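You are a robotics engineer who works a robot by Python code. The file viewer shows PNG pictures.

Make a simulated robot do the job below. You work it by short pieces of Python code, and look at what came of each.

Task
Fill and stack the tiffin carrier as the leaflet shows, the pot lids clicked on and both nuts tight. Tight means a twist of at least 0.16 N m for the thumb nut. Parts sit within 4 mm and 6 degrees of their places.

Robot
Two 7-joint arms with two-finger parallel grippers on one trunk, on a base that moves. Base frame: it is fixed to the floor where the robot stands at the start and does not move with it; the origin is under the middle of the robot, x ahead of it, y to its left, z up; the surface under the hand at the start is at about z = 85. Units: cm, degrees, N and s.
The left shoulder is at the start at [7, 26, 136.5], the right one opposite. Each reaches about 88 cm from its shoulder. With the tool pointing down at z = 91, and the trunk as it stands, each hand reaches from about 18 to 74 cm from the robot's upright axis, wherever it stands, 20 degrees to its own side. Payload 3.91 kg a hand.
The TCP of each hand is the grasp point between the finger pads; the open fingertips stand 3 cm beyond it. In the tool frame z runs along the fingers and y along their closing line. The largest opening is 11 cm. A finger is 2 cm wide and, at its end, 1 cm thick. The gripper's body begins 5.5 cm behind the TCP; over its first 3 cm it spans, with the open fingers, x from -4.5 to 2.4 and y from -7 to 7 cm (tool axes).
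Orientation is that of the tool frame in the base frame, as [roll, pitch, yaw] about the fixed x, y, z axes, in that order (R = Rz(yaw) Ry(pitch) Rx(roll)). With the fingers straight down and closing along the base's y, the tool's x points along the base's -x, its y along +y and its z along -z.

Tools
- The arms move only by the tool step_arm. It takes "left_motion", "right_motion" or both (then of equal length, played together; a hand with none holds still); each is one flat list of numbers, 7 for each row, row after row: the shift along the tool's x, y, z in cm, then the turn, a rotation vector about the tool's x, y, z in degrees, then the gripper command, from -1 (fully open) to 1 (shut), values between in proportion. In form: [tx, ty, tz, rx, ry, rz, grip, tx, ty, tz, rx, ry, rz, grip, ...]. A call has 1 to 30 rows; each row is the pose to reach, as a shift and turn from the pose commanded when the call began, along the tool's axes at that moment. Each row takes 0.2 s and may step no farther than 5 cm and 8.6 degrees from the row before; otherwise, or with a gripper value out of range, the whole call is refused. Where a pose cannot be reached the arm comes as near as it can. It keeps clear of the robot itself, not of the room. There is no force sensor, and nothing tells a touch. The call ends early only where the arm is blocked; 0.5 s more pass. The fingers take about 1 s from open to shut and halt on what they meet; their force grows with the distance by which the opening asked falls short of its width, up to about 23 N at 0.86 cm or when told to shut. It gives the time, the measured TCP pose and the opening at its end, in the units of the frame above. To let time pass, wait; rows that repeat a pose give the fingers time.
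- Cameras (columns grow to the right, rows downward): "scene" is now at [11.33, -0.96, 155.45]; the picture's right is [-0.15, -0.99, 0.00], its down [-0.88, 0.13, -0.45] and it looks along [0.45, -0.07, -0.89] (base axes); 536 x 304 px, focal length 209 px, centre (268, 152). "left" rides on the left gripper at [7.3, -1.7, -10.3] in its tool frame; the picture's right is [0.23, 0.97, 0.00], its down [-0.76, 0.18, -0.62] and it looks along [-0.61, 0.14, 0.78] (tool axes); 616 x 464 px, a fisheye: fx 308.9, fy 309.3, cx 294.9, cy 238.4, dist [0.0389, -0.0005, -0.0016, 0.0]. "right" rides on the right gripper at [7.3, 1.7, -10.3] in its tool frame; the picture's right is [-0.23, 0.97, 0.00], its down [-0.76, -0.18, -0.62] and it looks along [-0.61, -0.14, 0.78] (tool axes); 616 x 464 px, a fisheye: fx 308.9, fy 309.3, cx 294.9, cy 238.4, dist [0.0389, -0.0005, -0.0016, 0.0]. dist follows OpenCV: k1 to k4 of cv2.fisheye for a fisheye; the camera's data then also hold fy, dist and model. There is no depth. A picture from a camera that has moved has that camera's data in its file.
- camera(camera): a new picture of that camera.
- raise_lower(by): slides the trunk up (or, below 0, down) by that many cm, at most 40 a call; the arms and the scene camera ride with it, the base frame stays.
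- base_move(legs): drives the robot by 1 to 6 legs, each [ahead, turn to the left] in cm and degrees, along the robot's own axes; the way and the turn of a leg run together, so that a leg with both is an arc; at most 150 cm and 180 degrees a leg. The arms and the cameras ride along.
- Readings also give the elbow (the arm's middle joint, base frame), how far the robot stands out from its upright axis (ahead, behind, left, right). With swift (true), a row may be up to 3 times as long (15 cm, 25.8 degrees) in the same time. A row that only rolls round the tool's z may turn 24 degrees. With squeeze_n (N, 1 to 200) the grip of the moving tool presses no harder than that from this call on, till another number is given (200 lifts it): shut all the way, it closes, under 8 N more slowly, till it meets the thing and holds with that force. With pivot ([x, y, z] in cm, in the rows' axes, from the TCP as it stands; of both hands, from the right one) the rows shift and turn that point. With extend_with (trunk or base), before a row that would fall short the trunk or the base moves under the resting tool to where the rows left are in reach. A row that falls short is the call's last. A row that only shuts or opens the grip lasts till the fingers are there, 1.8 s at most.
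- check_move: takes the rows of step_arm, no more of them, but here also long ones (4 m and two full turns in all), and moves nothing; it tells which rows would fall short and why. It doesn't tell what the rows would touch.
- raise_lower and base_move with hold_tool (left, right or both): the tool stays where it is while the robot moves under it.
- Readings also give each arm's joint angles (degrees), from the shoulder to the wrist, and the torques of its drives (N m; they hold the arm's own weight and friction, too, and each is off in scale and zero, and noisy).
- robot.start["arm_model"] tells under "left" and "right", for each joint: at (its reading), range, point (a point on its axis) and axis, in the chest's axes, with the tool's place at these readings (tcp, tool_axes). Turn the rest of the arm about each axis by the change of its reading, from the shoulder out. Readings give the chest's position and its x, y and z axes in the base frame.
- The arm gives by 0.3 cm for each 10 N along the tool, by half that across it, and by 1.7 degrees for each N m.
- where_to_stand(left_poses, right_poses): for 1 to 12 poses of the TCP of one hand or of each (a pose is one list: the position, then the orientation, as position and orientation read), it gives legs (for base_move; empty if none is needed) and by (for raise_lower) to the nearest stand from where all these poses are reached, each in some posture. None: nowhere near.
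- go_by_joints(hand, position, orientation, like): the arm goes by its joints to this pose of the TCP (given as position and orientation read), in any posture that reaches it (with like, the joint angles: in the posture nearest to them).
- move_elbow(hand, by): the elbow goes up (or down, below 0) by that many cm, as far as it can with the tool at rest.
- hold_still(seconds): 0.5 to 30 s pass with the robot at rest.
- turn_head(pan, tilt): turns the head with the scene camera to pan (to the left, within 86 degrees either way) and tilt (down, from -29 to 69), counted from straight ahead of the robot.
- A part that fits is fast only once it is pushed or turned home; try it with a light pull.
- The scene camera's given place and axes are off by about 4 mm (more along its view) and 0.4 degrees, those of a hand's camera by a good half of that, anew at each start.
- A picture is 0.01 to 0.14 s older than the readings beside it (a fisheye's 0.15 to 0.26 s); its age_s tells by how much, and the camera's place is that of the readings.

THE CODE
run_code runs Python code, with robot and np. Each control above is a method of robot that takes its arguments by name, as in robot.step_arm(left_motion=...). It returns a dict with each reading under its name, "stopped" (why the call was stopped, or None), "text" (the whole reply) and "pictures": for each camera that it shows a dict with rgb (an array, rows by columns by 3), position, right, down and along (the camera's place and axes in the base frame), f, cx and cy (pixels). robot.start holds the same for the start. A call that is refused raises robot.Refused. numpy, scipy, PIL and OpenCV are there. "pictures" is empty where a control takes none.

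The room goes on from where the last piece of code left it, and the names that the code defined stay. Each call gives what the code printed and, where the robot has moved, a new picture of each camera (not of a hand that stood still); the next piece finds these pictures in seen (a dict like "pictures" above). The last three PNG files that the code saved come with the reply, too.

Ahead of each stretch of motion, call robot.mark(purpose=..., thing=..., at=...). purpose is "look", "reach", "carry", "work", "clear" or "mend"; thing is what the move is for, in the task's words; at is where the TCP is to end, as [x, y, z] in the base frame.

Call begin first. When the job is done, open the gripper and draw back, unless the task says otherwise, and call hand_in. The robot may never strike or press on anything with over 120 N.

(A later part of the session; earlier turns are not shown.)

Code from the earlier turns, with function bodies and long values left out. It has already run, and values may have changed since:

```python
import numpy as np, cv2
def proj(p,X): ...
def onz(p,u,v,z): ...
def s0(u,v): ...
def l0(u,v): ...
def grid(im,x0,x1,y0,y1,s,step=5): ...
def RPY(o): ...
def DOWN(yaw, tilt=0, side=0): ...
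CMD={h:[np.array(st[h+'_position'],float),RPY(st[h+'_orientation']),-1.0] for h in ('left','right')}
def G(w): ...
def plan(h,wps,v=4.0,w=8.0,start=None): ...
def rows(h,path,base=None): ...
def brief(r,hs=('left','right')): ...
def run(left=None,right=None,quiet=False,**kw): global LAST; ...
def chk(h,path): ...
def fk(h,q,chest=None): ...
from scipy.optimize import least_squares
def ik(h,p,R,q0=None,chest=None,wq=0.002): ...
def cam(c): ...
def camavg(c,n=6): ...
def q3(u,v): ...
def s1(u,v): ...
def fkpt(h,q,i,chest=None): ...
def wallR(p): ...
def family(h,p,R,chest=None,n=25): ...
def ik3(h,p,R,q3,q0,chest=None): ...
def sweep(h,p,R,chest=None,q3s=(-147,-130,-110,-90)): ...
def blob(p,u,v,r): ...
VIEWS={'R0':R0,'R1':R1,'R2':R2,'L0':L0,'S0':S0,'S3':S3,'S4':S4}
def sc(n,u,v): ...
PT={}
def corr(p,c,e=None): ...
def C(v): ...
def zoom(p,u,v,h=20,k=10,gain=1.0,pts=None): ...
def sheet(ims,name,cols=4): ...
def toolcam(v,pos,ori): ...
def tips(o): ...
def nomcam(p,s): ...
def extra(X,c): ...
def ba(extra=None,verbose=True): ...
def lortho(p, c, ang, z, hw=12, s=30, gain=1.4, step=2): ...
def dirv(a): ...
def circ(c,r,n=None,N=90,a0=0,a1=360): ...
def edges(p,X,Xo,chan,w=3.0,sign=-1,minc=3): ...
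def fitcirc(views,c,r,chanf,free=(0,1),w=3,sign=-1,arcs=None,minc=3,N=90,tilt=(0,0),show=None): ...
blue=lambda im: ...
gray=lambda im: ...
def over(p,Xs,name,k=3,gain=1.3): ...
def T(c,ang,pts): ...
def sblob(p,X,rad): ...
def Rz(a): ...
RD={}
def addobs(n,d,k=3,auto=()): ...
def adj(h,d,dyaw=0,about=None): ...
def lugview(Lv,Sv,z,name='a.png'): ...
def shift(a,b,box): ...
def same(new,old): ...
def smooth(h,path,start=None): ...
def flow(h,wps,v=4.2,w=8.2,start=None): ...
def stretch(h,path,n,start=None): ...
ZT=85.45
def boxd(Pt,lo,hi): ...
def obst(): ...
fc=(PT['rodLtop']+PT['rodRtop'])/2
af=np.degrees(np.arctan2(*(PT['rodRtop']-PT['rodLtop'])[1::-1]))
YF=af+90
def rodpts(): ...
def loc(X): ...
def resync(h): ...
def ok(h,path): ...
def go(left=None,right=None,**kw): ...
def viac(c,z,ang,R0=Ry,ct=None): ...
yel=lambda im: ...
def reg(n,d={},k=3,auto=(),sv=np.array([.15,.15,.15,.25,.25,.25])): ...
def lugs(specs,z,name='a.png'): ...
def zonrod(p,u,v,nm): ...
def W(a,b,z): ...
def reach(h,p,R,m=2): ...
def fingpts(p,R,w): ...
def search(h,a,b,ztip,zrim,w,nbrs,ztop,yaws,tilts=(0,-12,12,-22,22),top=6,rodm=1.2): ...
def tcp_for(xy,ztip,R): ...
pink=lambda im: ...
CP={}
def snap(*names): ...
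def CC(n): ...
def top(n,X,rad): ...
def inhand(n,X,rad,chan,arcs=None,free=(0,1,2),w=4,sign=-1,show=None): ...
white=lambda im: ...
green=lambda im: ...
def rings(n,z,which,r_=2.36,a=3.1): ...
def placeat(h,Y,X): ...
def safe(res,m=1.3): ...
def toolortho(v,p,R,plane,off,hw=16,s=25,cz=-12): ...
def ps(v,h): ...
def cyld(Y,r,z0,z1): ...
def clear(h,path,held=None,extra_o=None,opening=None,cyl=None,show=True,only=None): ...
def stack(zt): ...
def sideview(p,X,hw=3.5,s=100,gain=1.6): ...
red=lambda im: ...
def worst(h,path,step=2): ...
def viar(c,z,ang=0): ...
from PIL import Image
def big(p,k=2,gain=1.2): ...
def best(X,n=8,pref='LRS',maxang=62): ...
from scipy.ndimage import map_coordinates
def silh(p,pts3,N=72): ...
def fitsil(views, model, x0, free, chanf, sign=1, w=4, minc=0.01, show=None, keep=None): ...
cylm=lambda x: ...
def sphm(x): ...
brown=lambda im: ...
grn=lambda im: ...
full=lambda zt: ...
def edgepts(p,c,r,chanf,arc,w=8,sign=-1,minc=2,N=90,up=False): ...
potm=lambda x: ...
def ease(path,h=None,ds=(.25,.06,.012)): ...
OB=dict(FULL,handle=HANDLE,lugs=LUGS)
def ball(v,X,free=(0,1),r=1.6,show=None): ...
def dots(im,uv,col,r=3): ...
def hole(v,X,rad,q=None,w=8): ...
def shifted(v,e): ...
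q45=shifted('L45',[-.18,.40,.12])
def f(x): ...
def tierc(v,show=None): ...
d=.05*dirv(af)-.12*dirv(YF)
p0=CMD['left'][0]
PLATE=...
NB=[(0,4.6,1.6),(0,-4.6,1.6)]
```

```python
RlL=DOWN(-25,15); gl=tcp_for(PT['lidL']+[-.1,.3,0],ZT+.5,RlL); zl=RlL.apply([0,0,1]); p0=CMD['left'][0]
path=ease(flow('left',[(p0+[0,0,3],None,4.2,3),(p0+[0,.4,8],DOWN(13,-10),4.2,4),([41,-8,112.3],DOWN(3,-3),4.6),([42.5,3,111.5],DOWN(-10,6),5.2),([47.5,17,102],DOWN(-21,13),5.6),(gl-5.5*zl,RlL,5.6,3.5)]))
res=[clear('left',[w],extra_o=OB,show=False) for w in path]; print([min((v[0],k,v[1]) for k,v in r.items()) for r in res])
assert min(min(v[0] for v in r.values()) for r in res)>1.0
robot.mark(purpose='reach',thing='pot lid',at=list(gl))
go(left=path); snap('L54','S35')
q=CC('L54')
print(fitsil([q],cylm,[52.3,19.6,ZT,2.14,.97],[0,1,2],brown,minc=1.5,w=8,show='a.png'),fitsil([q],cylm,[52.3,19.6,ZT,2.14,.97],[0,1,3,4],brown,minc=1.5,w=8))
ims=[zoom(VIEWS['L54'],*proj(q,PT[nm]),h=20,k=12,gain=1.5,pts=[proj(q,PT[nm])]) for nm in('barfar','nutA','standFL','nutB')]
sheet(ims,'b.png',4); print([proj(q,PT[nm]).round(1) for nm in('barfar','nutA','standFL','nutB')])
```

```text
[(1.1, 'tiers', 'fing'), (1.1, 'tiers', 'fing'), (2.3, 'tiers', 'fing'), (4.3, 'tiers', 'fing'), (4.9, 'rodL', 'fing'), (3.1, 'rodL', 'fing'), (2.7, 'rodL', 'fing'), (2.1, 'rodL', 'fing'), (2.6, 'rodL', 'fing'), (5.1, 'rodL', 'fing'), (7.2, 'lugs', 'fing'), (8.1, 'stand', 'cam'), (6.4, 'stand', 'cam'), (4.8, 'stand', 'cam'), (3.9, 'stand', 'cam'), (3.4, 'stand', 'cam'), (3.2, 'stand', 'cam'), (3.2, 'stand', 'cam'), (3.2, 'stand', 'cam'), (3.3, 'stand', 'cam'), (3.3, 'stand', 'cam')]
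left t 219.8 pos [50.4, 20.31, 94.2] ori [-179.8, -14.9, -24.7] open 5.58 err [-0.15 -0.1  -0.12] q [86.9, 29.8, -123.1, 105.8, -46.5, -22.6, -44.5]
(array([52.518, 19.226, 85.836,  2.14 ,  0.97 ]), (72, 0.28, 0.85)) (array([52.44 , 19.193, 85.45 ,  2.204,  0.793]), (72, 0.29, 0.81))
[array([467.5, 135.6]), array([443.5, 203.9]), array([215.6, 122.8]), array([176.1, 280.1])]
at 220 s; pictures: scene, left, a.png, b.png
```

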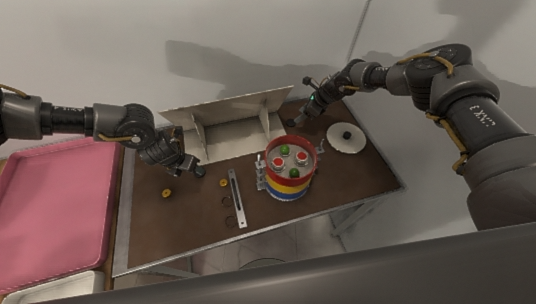

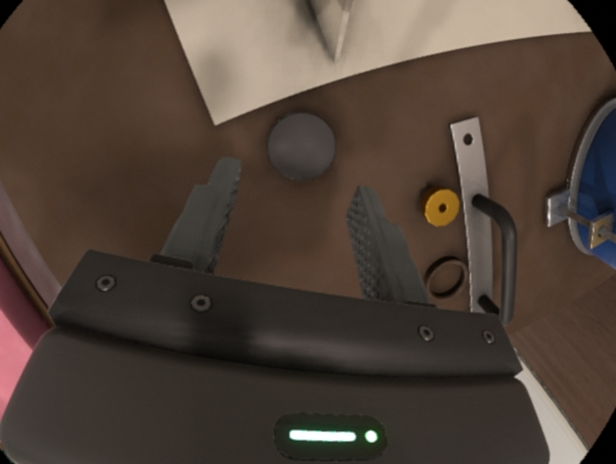

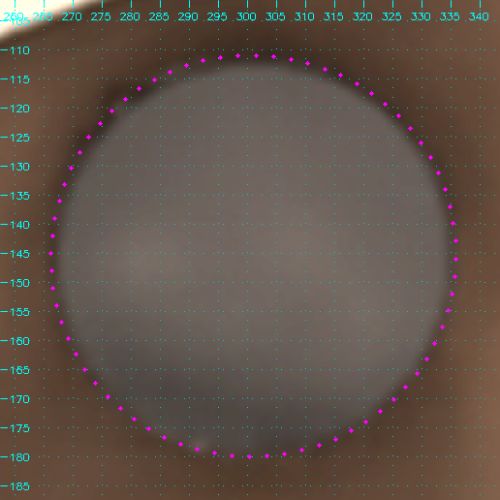

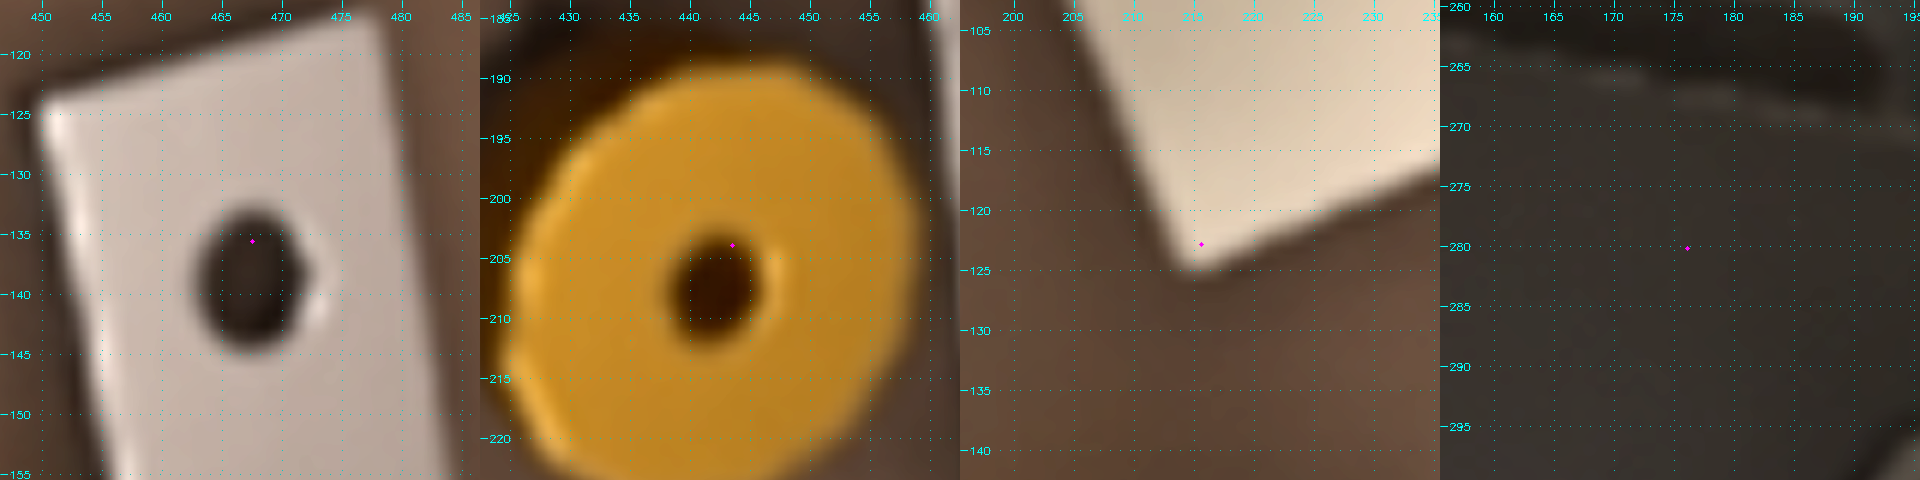

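```python
def wshift(v,o,six=False):
    q=CC(v); s=least_squares(lambda e:np.concatenate([proj(q,PT[n]+e)-(u,w) for n,u,w in o]),np.zeros(3)); print(v,'world shift',s.x.round(2),s.fun.round(1)); return s.x
e=wshift('L54',[('barfar',467.4,138.9),('nutA',442.0,207.7),('standFL',213.8,125.5)])
x,i=fitsil([q],cylm,[52.4,19.2,ZT+e[2],2.14,.97],[0,1,3],brown,minc=1.5,w=5); print(x,i,x[:2]-e[:2])
print(fitcirc([q],[52.4,19.2,ZT+e[2]+.97],2.1,lambda im:im[...,2],free=(0,1,3),w=4,minc=1))
```

```text
L54 world shift [-0.18  0.15  0.14] [-0.4 -0.4  0.7 -0.4 -0.1  0.7]
[52.484 19.213 85.589  2.169  0.97 ] (72, 0.28, 0.86) [52.66225639 19.06382122]
(array([52.462, 19.215, 86.559,  2.09 ,  0.   ,  0.   ]), (90, 0.1, 0.91))
at 220 s; pictures: none, as the robot has not moved
```

```python
gl=tcp_for(np.array([52.47,19.21,0]),85.87,RlL)
go(left=ease(plan('left',[(gl-1.5*zl,None,None,2.1),(gl,None,None,1.0)]),ds=(.15,)),quiet=True)
go(left=plan('left',[(None,None,0)]),squeeze_n=200); snap('L55')
q=CC('L55'); blu=lambda im:im[...,2]
x,i=fitcirc([q],[52.47,19.21,86.56],2.1,blu,free=(0,1,3),w=6,minc=1,show='a.png'); print(x,i); YlidL=RlL.inv().apply(x[:3]-gl); print(YlidL)
```

```text
left t 222.2 pos [51.95, 19.3, 89.06] ori [180.0, -14.7, -24.9] open 4.17 err [-0.05 -0.13  0.14] q [80.4, 26.5, -123.3, 95.5, -41.5, -21.8, -50.6]
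[52.409 19.258 86.56   2.088  0.     0.   ] (77, 0.24, 0.71)
[-0.18460269 -0.01772306  2.39696481]
at 222 s; pictures: scene, left, a.png
```

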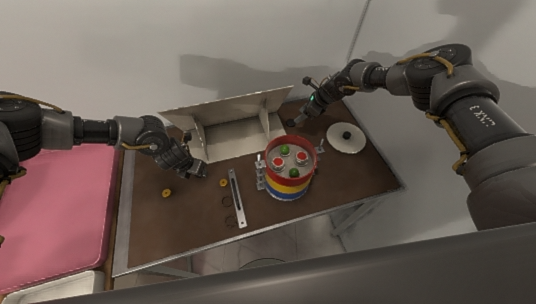

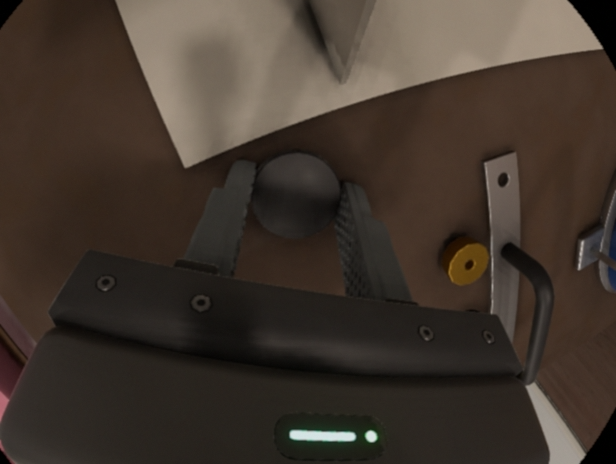

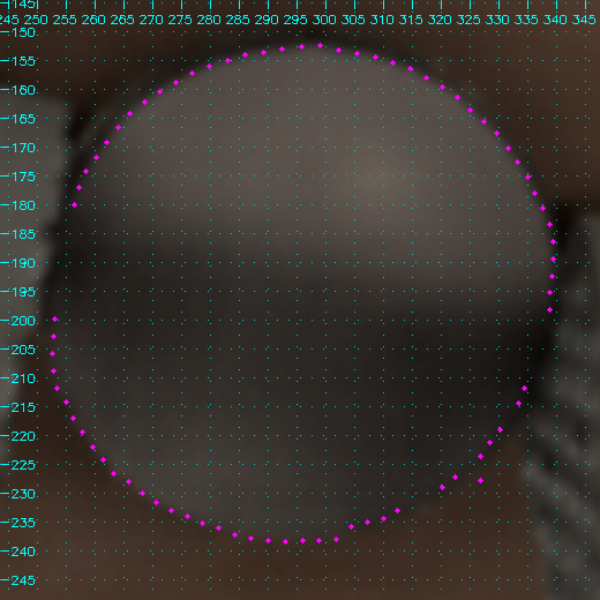

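```python
RlP=DOWN(-82,15); p0=CMD['left'][0]
hv=W(4-.2-2.2,-.1,100.16+2.0+.97)-RlP.apply(YlidL); print(hv)
path=ease(flow('left',[(p0-2.5*zl,None,None,2.5),([48.5,16,99],DOWN(-33,15),None,4.4),([46,7,109],DOWN(-52,15),None,4.4),([45,-2,112.6],DOWN(-68,15),None,4.2),([45.2,-9,111.5],DOWN(-80,15),None,3.8),(hv,RlP,None,2.2)]))
res=[clear('left',[w],extra_o=OB,opening=4.2,cyl=(YlidL,2.15,1.0),show=False) for w in path]; print([min((v[0],k,v[1]) for k,v in r.items()) for r in res])
assert min(min(v[0] for v in r.values()) for r in res)>1.3
robot.mark(purpose='carry',thing='pot lid',at=list(W(3.8,-.1,100.5)-RlP.apply(YlidL)))
go(left=path); snap('L56'); q=CC('L56')
r0=tierc('L56')
x,i=fitcirc([q],W(3.8,-.1,100.1),1.565,red,free=(0,1,2),w=10,show='a.png'); print('pot',loc(x[:3]),i)
xl,i=fitcirc([q],hv+RlP.apply(YlidL),2.1,gray,free=(0,1),w=5,minc=2,sign=0); print('lid',loc(xl[:3]),i)
Image.fromarray(lortho(q,W(3,0,0),af,r0[2]-2.14,hw=5,s=90,gain=1.7,step=1)).save('b.png')
```

```text
[ 45.35824233 -14.04978751 105.49306891]
[(4.1, 'ribs', 'cyl'), (4.2, 'stand', 'cam'), (3.8, 'stand', 'cam'), (4.1, 'stand', 'cam'), (4.7, 'stand', 'cam'), (5.5, 'stand', 'cam'), (7.3, 'stand', 'cam'), (8.0, 'lugs', 'fing'), (6.7, 'rodL', 'fing'), (4.0, 'rodL', 'fing'), (2.2, 'rodL', 'fing'), (1.8, 'rodL', 'cyl'), (1.9, 'rodL', 'cyl'), (3.8, 'rodL', 'cyl'), (5.5, 'rodL', 'cyl'), (5.3, 'tiers', 'fing'), (4.9, 'tiers', 'fing'), (4.0, 'tiers', 'fing'), (3.9, 'tiers', 'fing'), (3.7, 'tiers', 'fing'), (3.7, 'tiers', 'fing'), (3.7, 'tiers', 'fing')]
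left t 226.7 pos [45.39, -14.11, 105.5] ori [-179.7, -15.3, -81.7] open 4.17 err [ 0.03 -0.06  0.01] q [98.0, -13.1, -113.1, 86.9, -50.9, 3.7, -69.7]
rim [ -0.13  -0.15 102.33] (56, 0.11, 0.96)
pot [ 3.790e+00 -1.000e-01  1.002e+02] (56, 0.11, 0.98)
lid [ 1.6400e+00 -1.0000e-01  1.0313e+02] (85, 0.4, 0.61)
at 227 s; pictures: scene, left, a.png, b.png
```

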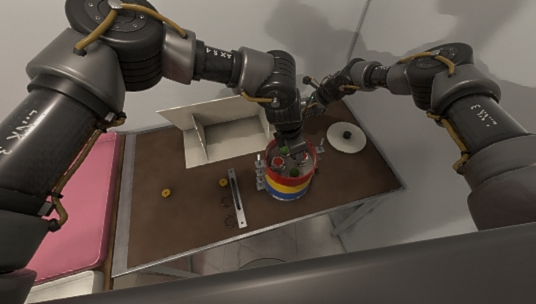

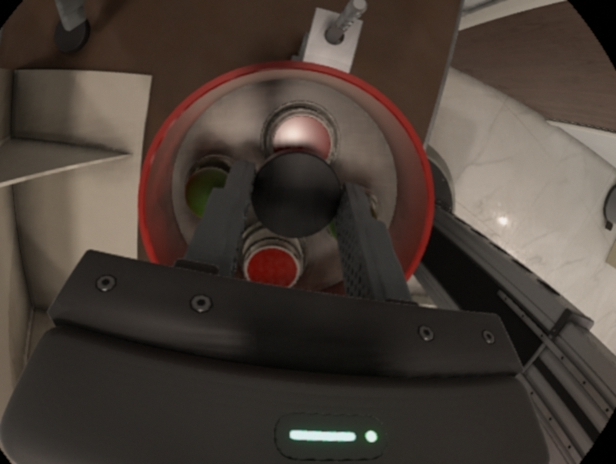

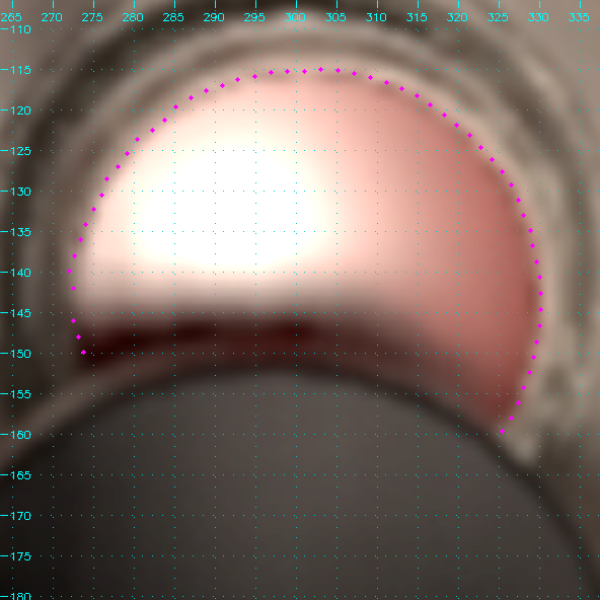

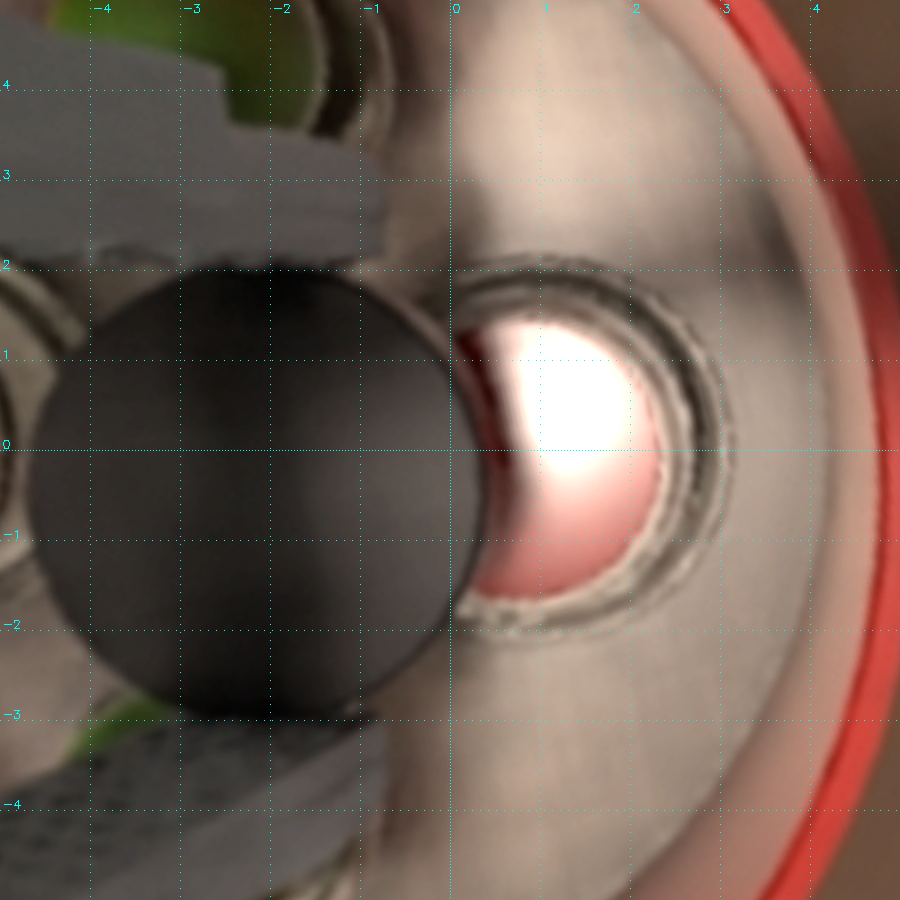

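```python
potRrel=x[:3]-r0
print(fitsil([q],cylm,[*xl[:2],103.13-.97,2.13,.97],[0,1],gray,sign=1,w=3,minc=2)[0][:2]-xl[:2])
Ylid=RlP.inv().apply(xl[:3]-hv); print(Ylid,YlidL); Ylid=(Ylid+YlidL)/2
tgt=x[:3]+[0,0,.97+.3]-RlP.apply(Ylid)
go(left=ease(plan('left',[(tgt+[0,0,.9],None,None,1.3),(tgt,None,None,.9)]),ds=(.25,.06,.012))); snap('L57'); q=CC('L57')
r1=tierc('L57'); print('pot now',loc(r1+potRrel),'lid',loc(tgt+RlP.apply(Ylid)))
for v in('L56','L57'): 
    xx,i=fitcirc([CC(v)],W(-4.2,-.1,100.2),1.565,red,free=(0,1,2),w=8); print('left pot',loc(xx[:3]),i)
Image.fromarray(lortho(q,W(3.8,-.1,0),af,r1[2]-2.14,hw=4,s=110,gain=1.9,step=1)).save('b.png')
```

```text
[ 0.005 -0.031]
[-0.14443493 -0.01963739  2.40772773] [-0.18460269 -0.01772306  2.39696481]
left t 228.0 pos [45.61, -16.25, 103.87] ori [-179.7, -15.3, -81.7] open 4.17 err [-0.05 -0.05  0.03] q [95.9, -16.8, -114.5, 80.6, -50.3, 4.9, -71.5]
rim [ -0.14  -0.11 102.25] (47, 0.2, 0.98)
pot now [ 3.7800e+00 -7.0000e-02  1.0012e+02] lid [ 3.7900e+00 -1.0000e-01  1.0147e+02]
left pot [-4.280e+00 -7.000e-02  9.988e+01] (70, 0.1, 0.94)
Traceback (most recent call last):
  File "code148", line 8, in <module>
    xx,i=fitcirc([CC(v)],W(-4.2,-.1,100.2),1.565,red,free=(0,1,2),w=8); print('left pot',loc(xx[:3]),i)
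         ~~~~~~~^^^^^^^^^^^^^^^^^^^^^^^^^^^^^^^^^^^^^^^^^^^^^^^^^^^^^^
  File "code20", line 32, in fitcirc
    s=least_squares(f,x[free],loss='cauchy',f_scale=.4); x[free]=s.x
  File "code20", line 31, in f
    return np.concatenate([((proj(p,pts(z,arc)[i])-q)*n).sum(1) for p,arc,i,q,n in E])
           ~~~~~~~~~~~~~~^^^^^^^^^^^^^^^^^^^^^^^^^^^^^^^^^^^^^^^^^^^^^^^^^^^^^^^^^^^^^
ValueError: need at least one array to concatenate
at 228 s; pictures: scene, left
```

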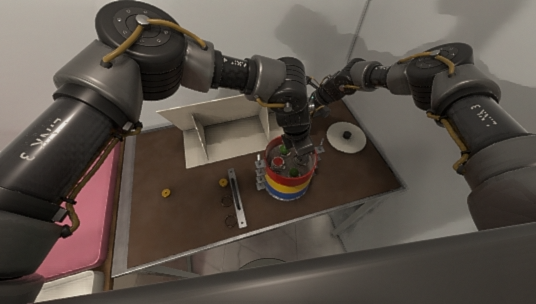

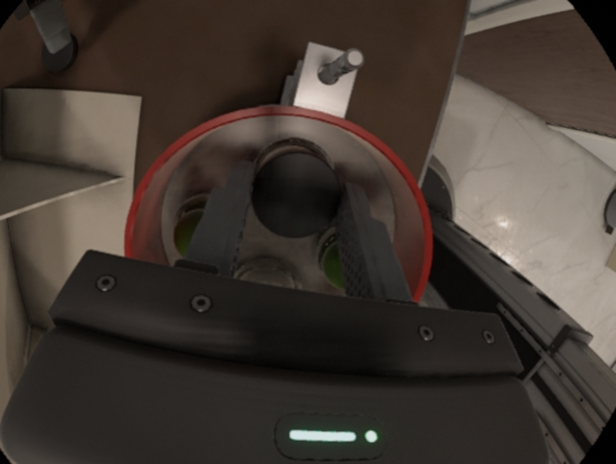

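```python
p0=CMD['left'][0].copy(); pL0=p0
robot.mark(purpose='work',thing='pot lid',at=list(p0-[0,0,1.1]))
def lidstate(v,h,Y,r=2.1):
    q=CC(v); r1=tierc(v); X=CP[v][0]+CP[v][1].apply(Y)
    xl,i=fitsil([q],cylm,[*X[:2],X[2]-.97,2.13,.97],[0,1],gray,sign=1,w=4,minc=2)
    print(v,'lid top above rim-2.14: %.2f'%(X[2]-(r1[2]-2.14)),'lid rel',loc(X)-loc(r1),'in-hand shift',CP[v][1].inv().apply(np.r_[xl[:2]-X[:2],0]).round(2),i,RD[v][h+'_joint torques'])
    return r1
lidstate('L57','left',Ylid)
go(left=ease(plan('left',[(p0+[0,.0,-.7]+.02*dirv(YF),None,None,.4),(p0+[0,0,-1.7]+.02*dirv(YF),None,None,.3)]),ds=(.06,.012))); snap('L58')
lidstate('L58','left',Ylid)
sheet([zoom(VIEWS[v],297,185,h=62,k=6,gain=2.2) for v in('L57','L58')],'a.png',2)
```

```text
rim [ -0.14  -0.11 102.25] (47, 0.2, 0.98)
L57 lid top above rim-2.14: 1.36 lid rel [ 3.93  0.01 -0.78] in-hand shift [0.03 0.01 0.01] (63, 0.28, 0.65) [19.02, 2.53, 4.51, -1.49, 0.45, -0.44, 0.17]
left t 229.7 pos [45.64, -16.3, 102.93] ori [-179.8, -15.8, -81.7] open 4.15 err [-0.04 -0.11  0.79] q [94.6, -16.9, -115.2, 79.8, -49.5, 4.2, -72.2]
rim [-2.2000e-01 -2.0000e-02  1.0157e+02] (44, 0.2, 0.89)
L58 lid top above rim-2.14: 0.34 lid rel [ 4.01 -0.06 -1.8 ] in-hand shift [0.04 0.01 0.01] (53, 0.29, 0.7) [13.14, 1.59, 0.82, 0.54, -0.76, -0.12, 0.2]
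at 230 s; pictures: scene, left, a.png
```

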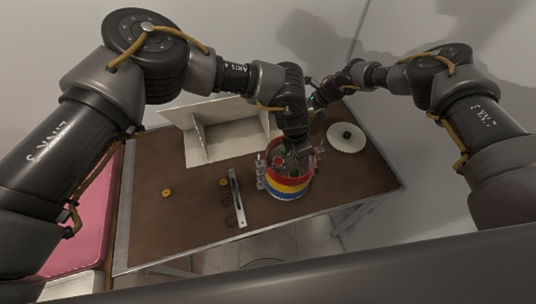

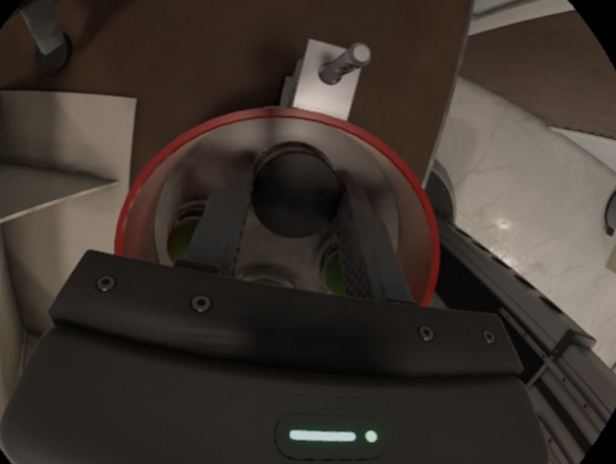

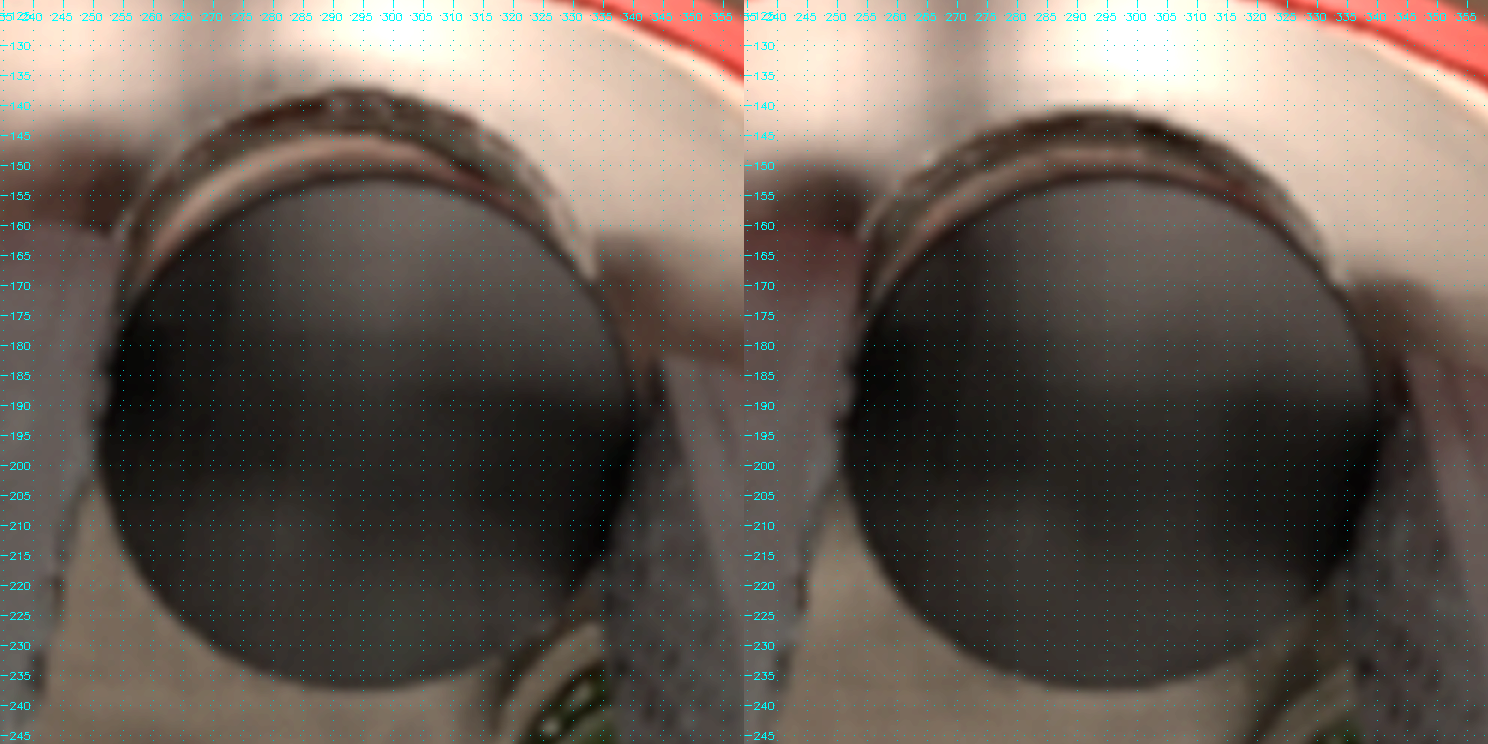

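```python
p1=CMD['left'][0].copy()
go(left=ease(plan('left',[(p1+[0,0,-.55],None,None,.3)]),h='left',ds=(.06,.012))); snap('L59')
lidstate('L59','left',Ylid)
sheet([zoom(VIEWS[v],297,185,h=62,k=6,gain=2.2) for v in('L58','L59')],'a.png',2)
```

```text
left t 230.6 pos [45.76, -16.33, 102.76] ori [-179.7, -16.1, -81.9] open 4.16 err [ 0.08 -0.14  1.17] q [94.4, -16.8, -115.3, 79.8, -49.1, 3.7, -72.4]
rim [-2.2000e-01 -2.0000e-02  1.0107e+02] (44, 0.34, 0.86)
L59 lid top above rim-2.14: 0.30 lid rel [ 4.01 -0.06 -1.85] in-hand shift [0.02 0.01 0.01] (55, 0.28, 0.73) [9.03, 1.19, -1.11, 0.65, -1.19, -0.04, 0.16]
at 231 s; pictures: scene, a.png
```

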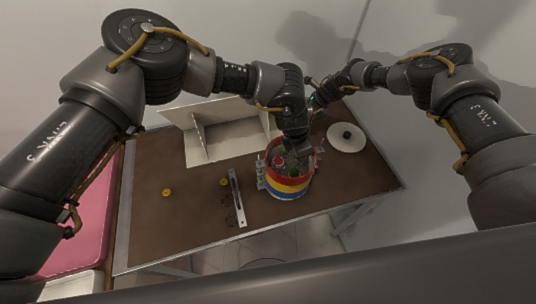

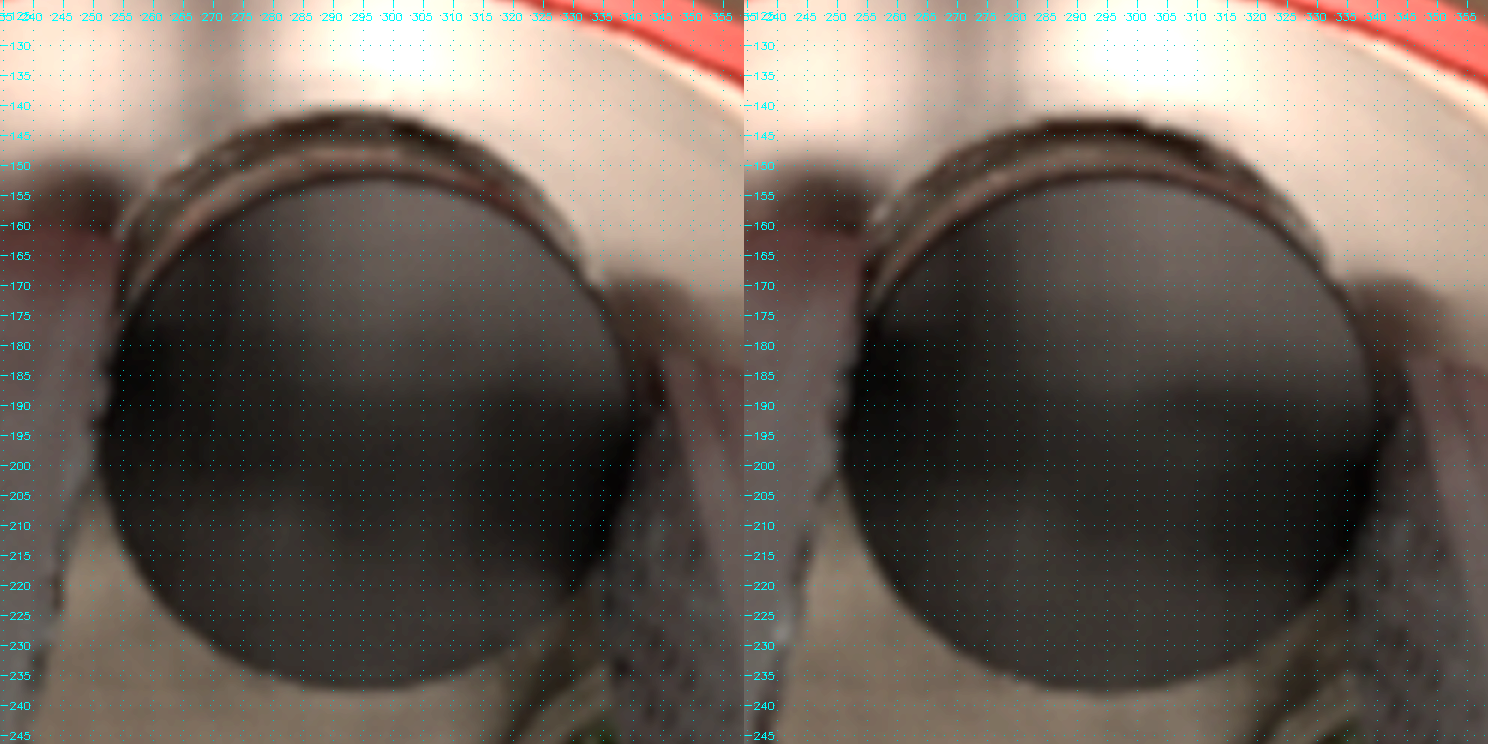

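```python
go(left=ease(plan('left',[(pL0+[0,0,-1.1]+.02*dirv(YF),None,None,.6),(pL0+[0,0,-.5]+.02*dirv(YF),None,None,.3)]),ds=(.06,.012))); snap('L60')
lidstate('L60','left',Ylid)
sheet([zoom(VIEWS[v],285,165,h=35,k=8,gain=2.4) for v in('L57','L59','L60')],'a.png',3)
import matplotlib; matplotlib.use('Agg'); import matplotlib.pyplot as plt
def radial(v,c,angs,r=np.arange(38,60,.2)):
    g=VIEWS[v]['rgb'].astype(float).mean(2); return r,np.mean([map_coordinates(g,[c[1]-r*np.sin(a),c[0]+r*np.cos(a)],order=1) for a in np.radians(angs)],0)
fig,ax=plt.subplots(1,3,figsize=(15,5))
for k,A in enumerate((range(80,100,2),range(105,125,2),range(125,140,2))):
    for v in('L57','L58','L59','L60'): ax[k].plot(*radial(v,(296,195),A),label=v)
ax[0].legend(); fig.savefig('b.png')
```

```text
left t 231.9 pos [45.72, -16.26, 103.16] ori [-179.9, -15.3, -81.6] open 4.15 err [ 0.04 -0.07 -0.18] q [95.1, -16.9, -114.8, 80.3, -50.2, 4.4, -71.8]
rim [-1.6000e-01 -2.0000e-02  1.0244e+02] (46, 0.21, 0.98)
L60 lid top above rim-2.14: 0.67 lid rel [ 3.95 -0.06 -1.47] in-hand shift [-0.    0.03 -0.  ] (60, 0.47, 0.6) [19.54, 2.17, 5.04, -0.72, 0.45, -0.3, 0.23]
Traceback (most recent call last):
  File "code151", line 4, in <module>
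    import matplotlib; matplotlib.use('Agg'); import matplotlib.pyplot as plt
    ^^^^^^^^^^^^^^^^^
ModuleNotFoundError: No module named 'matplotlib'
at 232 s; pictures: scene, left, a.png
```

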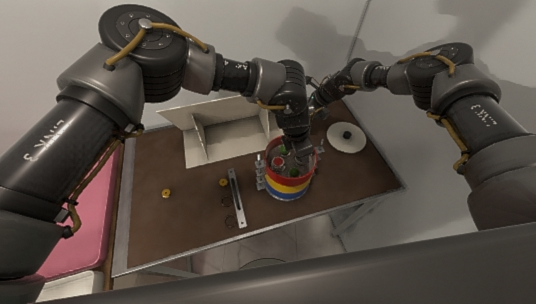

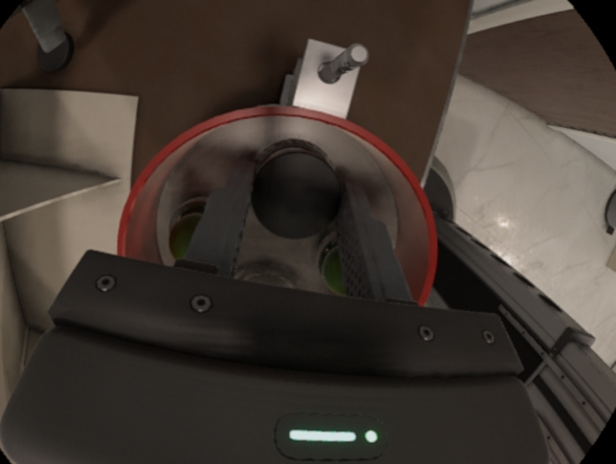

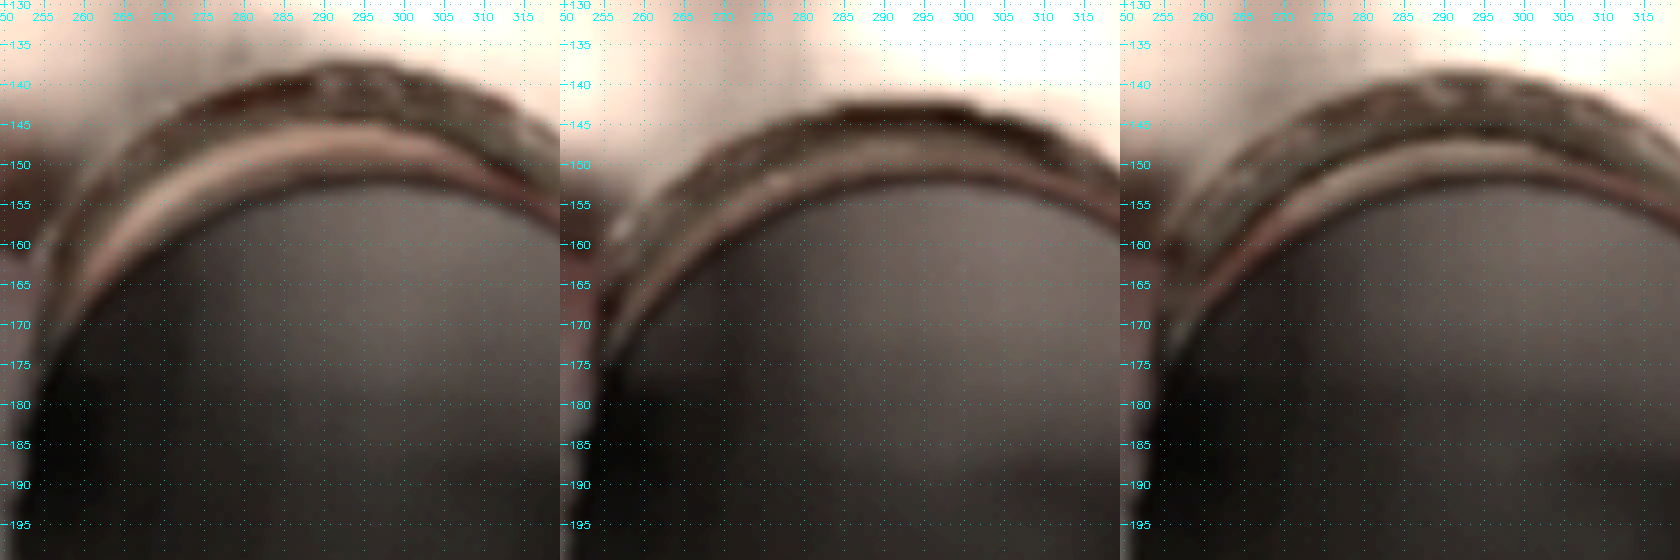

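```python
go(left=ease(plan('left',[(pL0+[0,0,.15]+.02*dirv(YF),None,None,.4)]),h='left',ds=(.06,.012))); snap('L61','S36')
lidstate('L61','left',Ylid)
sheet([zoom(VIEWS[v],285,165,h=35,k=8,gain=2.4) for v in('L57','L60','L61')],'a.png',3)
```

```text
left t 232.8 pos [45.73, -16.14, 104.08] ori [-179.9, -15.3, -81.6] open 4.15 err [0.05 0.05 0.09] q [95.9, -16.6, -114.2, 80.8, -50.5, 4.8, -71.5]
rim [ -0.13  -0.14 102.33] (47, 0.2, 1.0)
L61 lid top above rim-2.14: 1.44 lid rel [ 3.92  0.06 -0.71] in-hand shift [-0.    0.03 -0.  ] (61, 0.45, 0.66) [18.91, 1.4, 5.12, -0.79, 0.47, -0.47, 0.26]
at 233 s; pictures: scene, left, a.png
```

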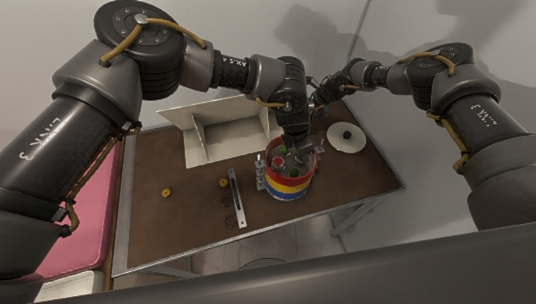

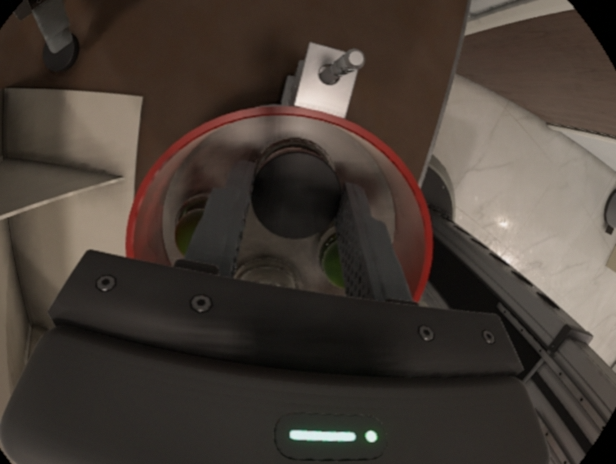

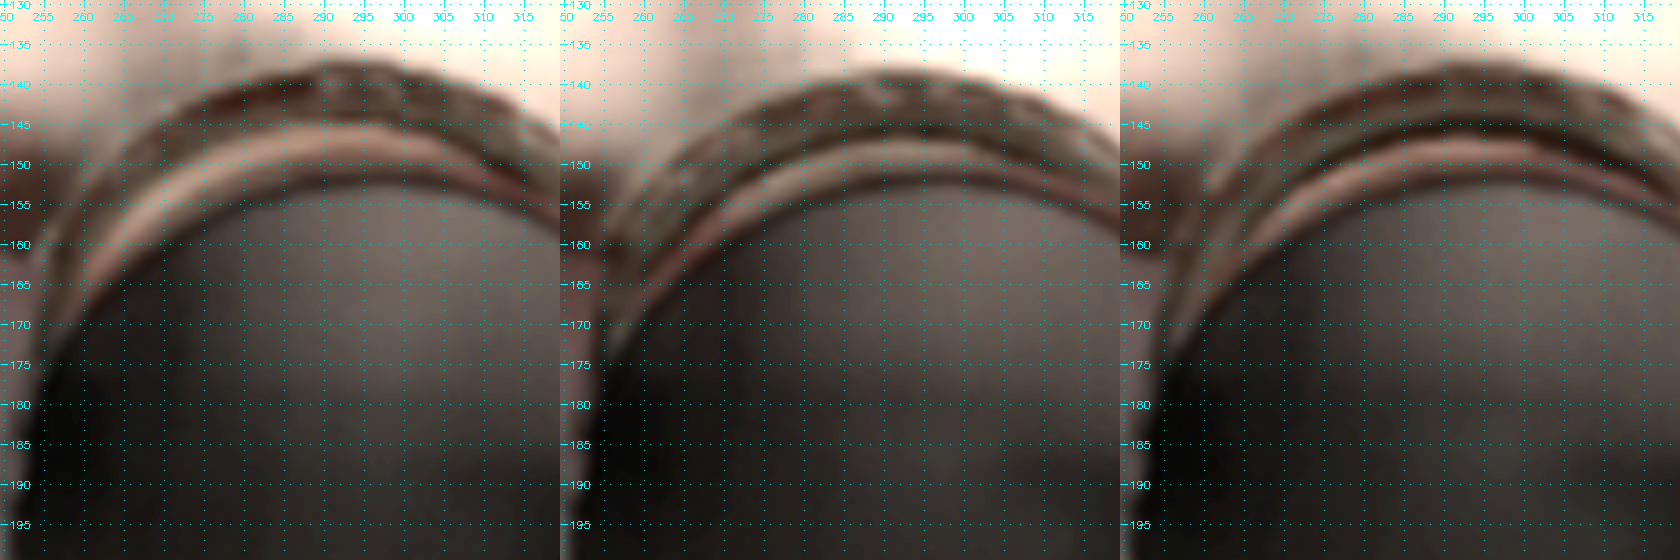

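```python
p1=CMD['left'][0].copy(); d=.05*dirv(af)-.05*dirv(YF)
robot.mark(purpose='carry',thing='pot',at=list(p1+d-[0,0,1.25]))
go(left=ease(plan('left',[(p1+d+[0,0,-.4],None,None,.5),(p1+d+[0,0,-1.27],None,None,.45)]),ds=(.06,.012))); snap('L62')
lidstate('L62','left',Ylid)
# handle geometry
hd=(PT['barfar']-PT['barnear']); hd/=np.linalg.norm(hd); bc=(PT['barfar']+PT['barnear'])/2; print(bc,np.degrees(np.arctan2(hd[1],hd[0])))
def capsule(x):
    c=np.r_[bc[:2]+x[0]*dirv(af)[:2],x[1]]
    return np.vstack([sphm([*(c+s*hd*x[3]+hd*x[4]),x[2]]) for s in(-1,1)])
q54=shifted('L54',[-.18,.15,.14]); q48=shifted('L47',[-.23,.39,.21])
for nm,qq in(('L54',q54),('L47',q48),('L45',q45)):
    pass
ims=[]
for qq in(q54,q48,q45):
    X=np.vstack([[np.r_[bc[:2]+t*hd[:2],z] for t in np.linspace(-4.6,4.6,12)] for z in(89.0,)]+[[np.r_[bc[:2]+t*hd[:2],z] for z in np.linspace(85.9,89,5)] for t in(-4.6,4.6)])
    uv=proj(qq,X); m=uv.mean(0); ims.append(cv2.resize(zoom(qq,*m,h=150,k=3,gain=2.2,pts=uv),(700,700)))
sheet(ims,'a.png',3)
```

```text
left t 233.9 pos [45.63, -16.19, 102.9] ori [-179.7, -15.5, -81.7] open 4.15 err [-0.    0.06  0.18] q [94.6, -16.9, -115.0, 80.0, -49.8, 3.9, -72.1]
rim [-1.2000e-01 -4.0000e-02  1.0216e+02] (44, 0.25, 0.93)
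L62 lid top above rim-2.14: 0.33 lid rel [ 3.96 -0.09 -1.81] in-hand shift [-0.    0.03 -0.  ] (60, 0.3, 0.62) [17.28, 2.0, 4.13, -0.82, 0.37, -0.42, 0.24]
[41.37880645  5.80260184 85.89389274] 8.017265355644117
at 234 s; pictures: scene, left
```

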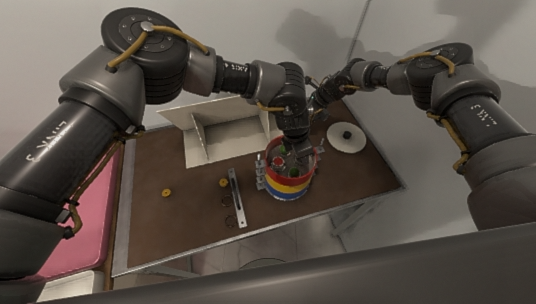

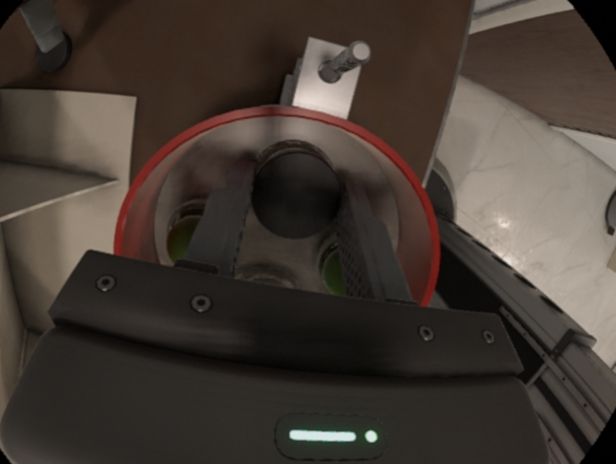

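```python
sheet(ims,'h.png',3)
snap('R30'); q=CC('R30')
print(fitsil([q],cylm,[71.97,-20.05,ZT,2.15,.97],[0,1,2],brown,minc=1.5,w=8), fitcirc([q],[71.97,-20.05,ZT+.97],2.09,blu,free=(0,1,2),w=6,minc=1,show='a.png'))
sheet([zoom(VIEWS['R30'],*proj(q,X),h=20,k=12,gain=1.5,pts=[proj(q,X)]) for X in(PT['standFR'],)],'b.png',1); print(proj(q,PT['standFR']))
for z in(92.0,97.15):
    A=edgepts(q,[*fc[:2],z],8,(lambda im:im[...,0]-im[...,2]) if z<95 else (lambda im:im[...,1]),(-80,20),sign=1 if z<95 else -1,up=True,w=10); print(z,len(A))
```

```text
(array([ 71.852, -19.939,  85.655,   2.15 ,   0.97 ]), (71, 0.24, 0.85)) (array([ 71.827, -19.88 ,  86.498,   2.09 ,   0.   ,   0.   ]), (90, 0.19, 0.94))
[174.87650556 232.86339592]
92.0 90
97.15 54
at 234 s; pictures: a.png, b.png
```

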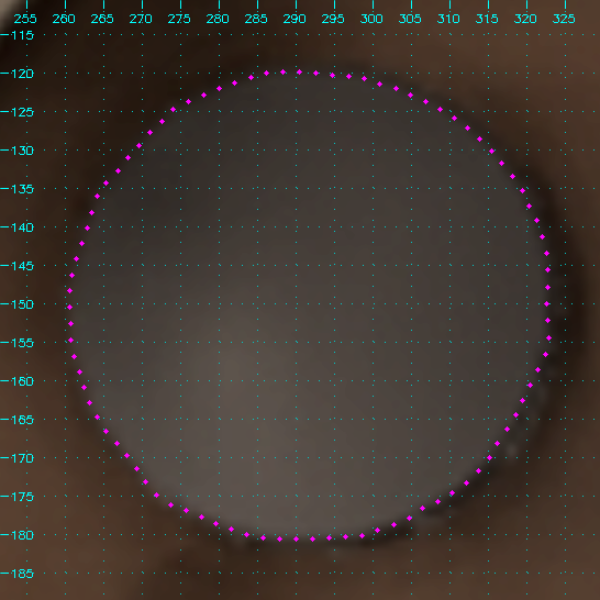

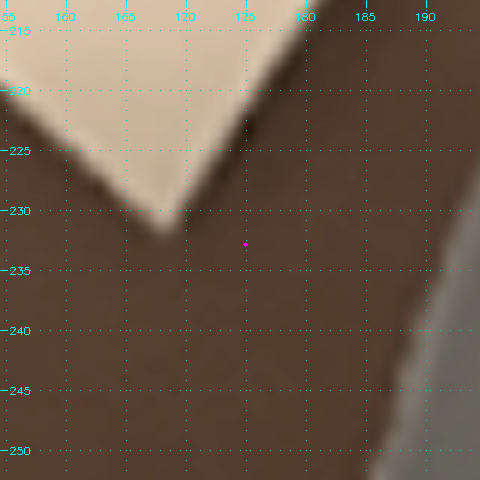

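```python
sheet([cv2.resize(i,(620,620)) for i in ims],'a.png',3)
def hmodel(x):
    c=np.r_[bc[:2]+x[0]*dirv(af)[:2],x[1]]
    return np.vstack([sphm([*(c+s*hd*x[3]+hd*x[4]),x[2]])[::3] for s in(-1,1)])
for z in(89.0,89.5,90.0):
    for qq,uv in((q48,[(188,80),(414,198)]),(q54,[(504,215),(507,313)]),(q45,[(222,63),(383,146)])):
        P=np.array([onz(qq,u,w,z) for u,w in uv])-bc; print(z,np.c_[P@hd,P@dirv(af)].round(2).tolist(),end=' ')
    print()
```

```text
89.0 [[4.89, -0.05], [-4.78, -0.15]] 89.0 [[4.72, 0.35], [-4.94, 0.77]] 89.0 [[4.76, -0.02], [-4.75, 0.04]] 
89.5 [[4.77, 0.1], [-4.43, -0.0]] 89.5 [[5.06, -0.02], [-4.32, 0.38]] 89.5 [[4.69, 0.08], [-4.52, 0.14]] 
90.0 [[4.66, 0.25], [-4.08, 0.15]] 90.0 [[5.39, -0.4], [-3.69, -0.01]] 90.0 [[4.61, 0.18], [-4.29, 0.24]]
at 234 s; pictures: a.png
```

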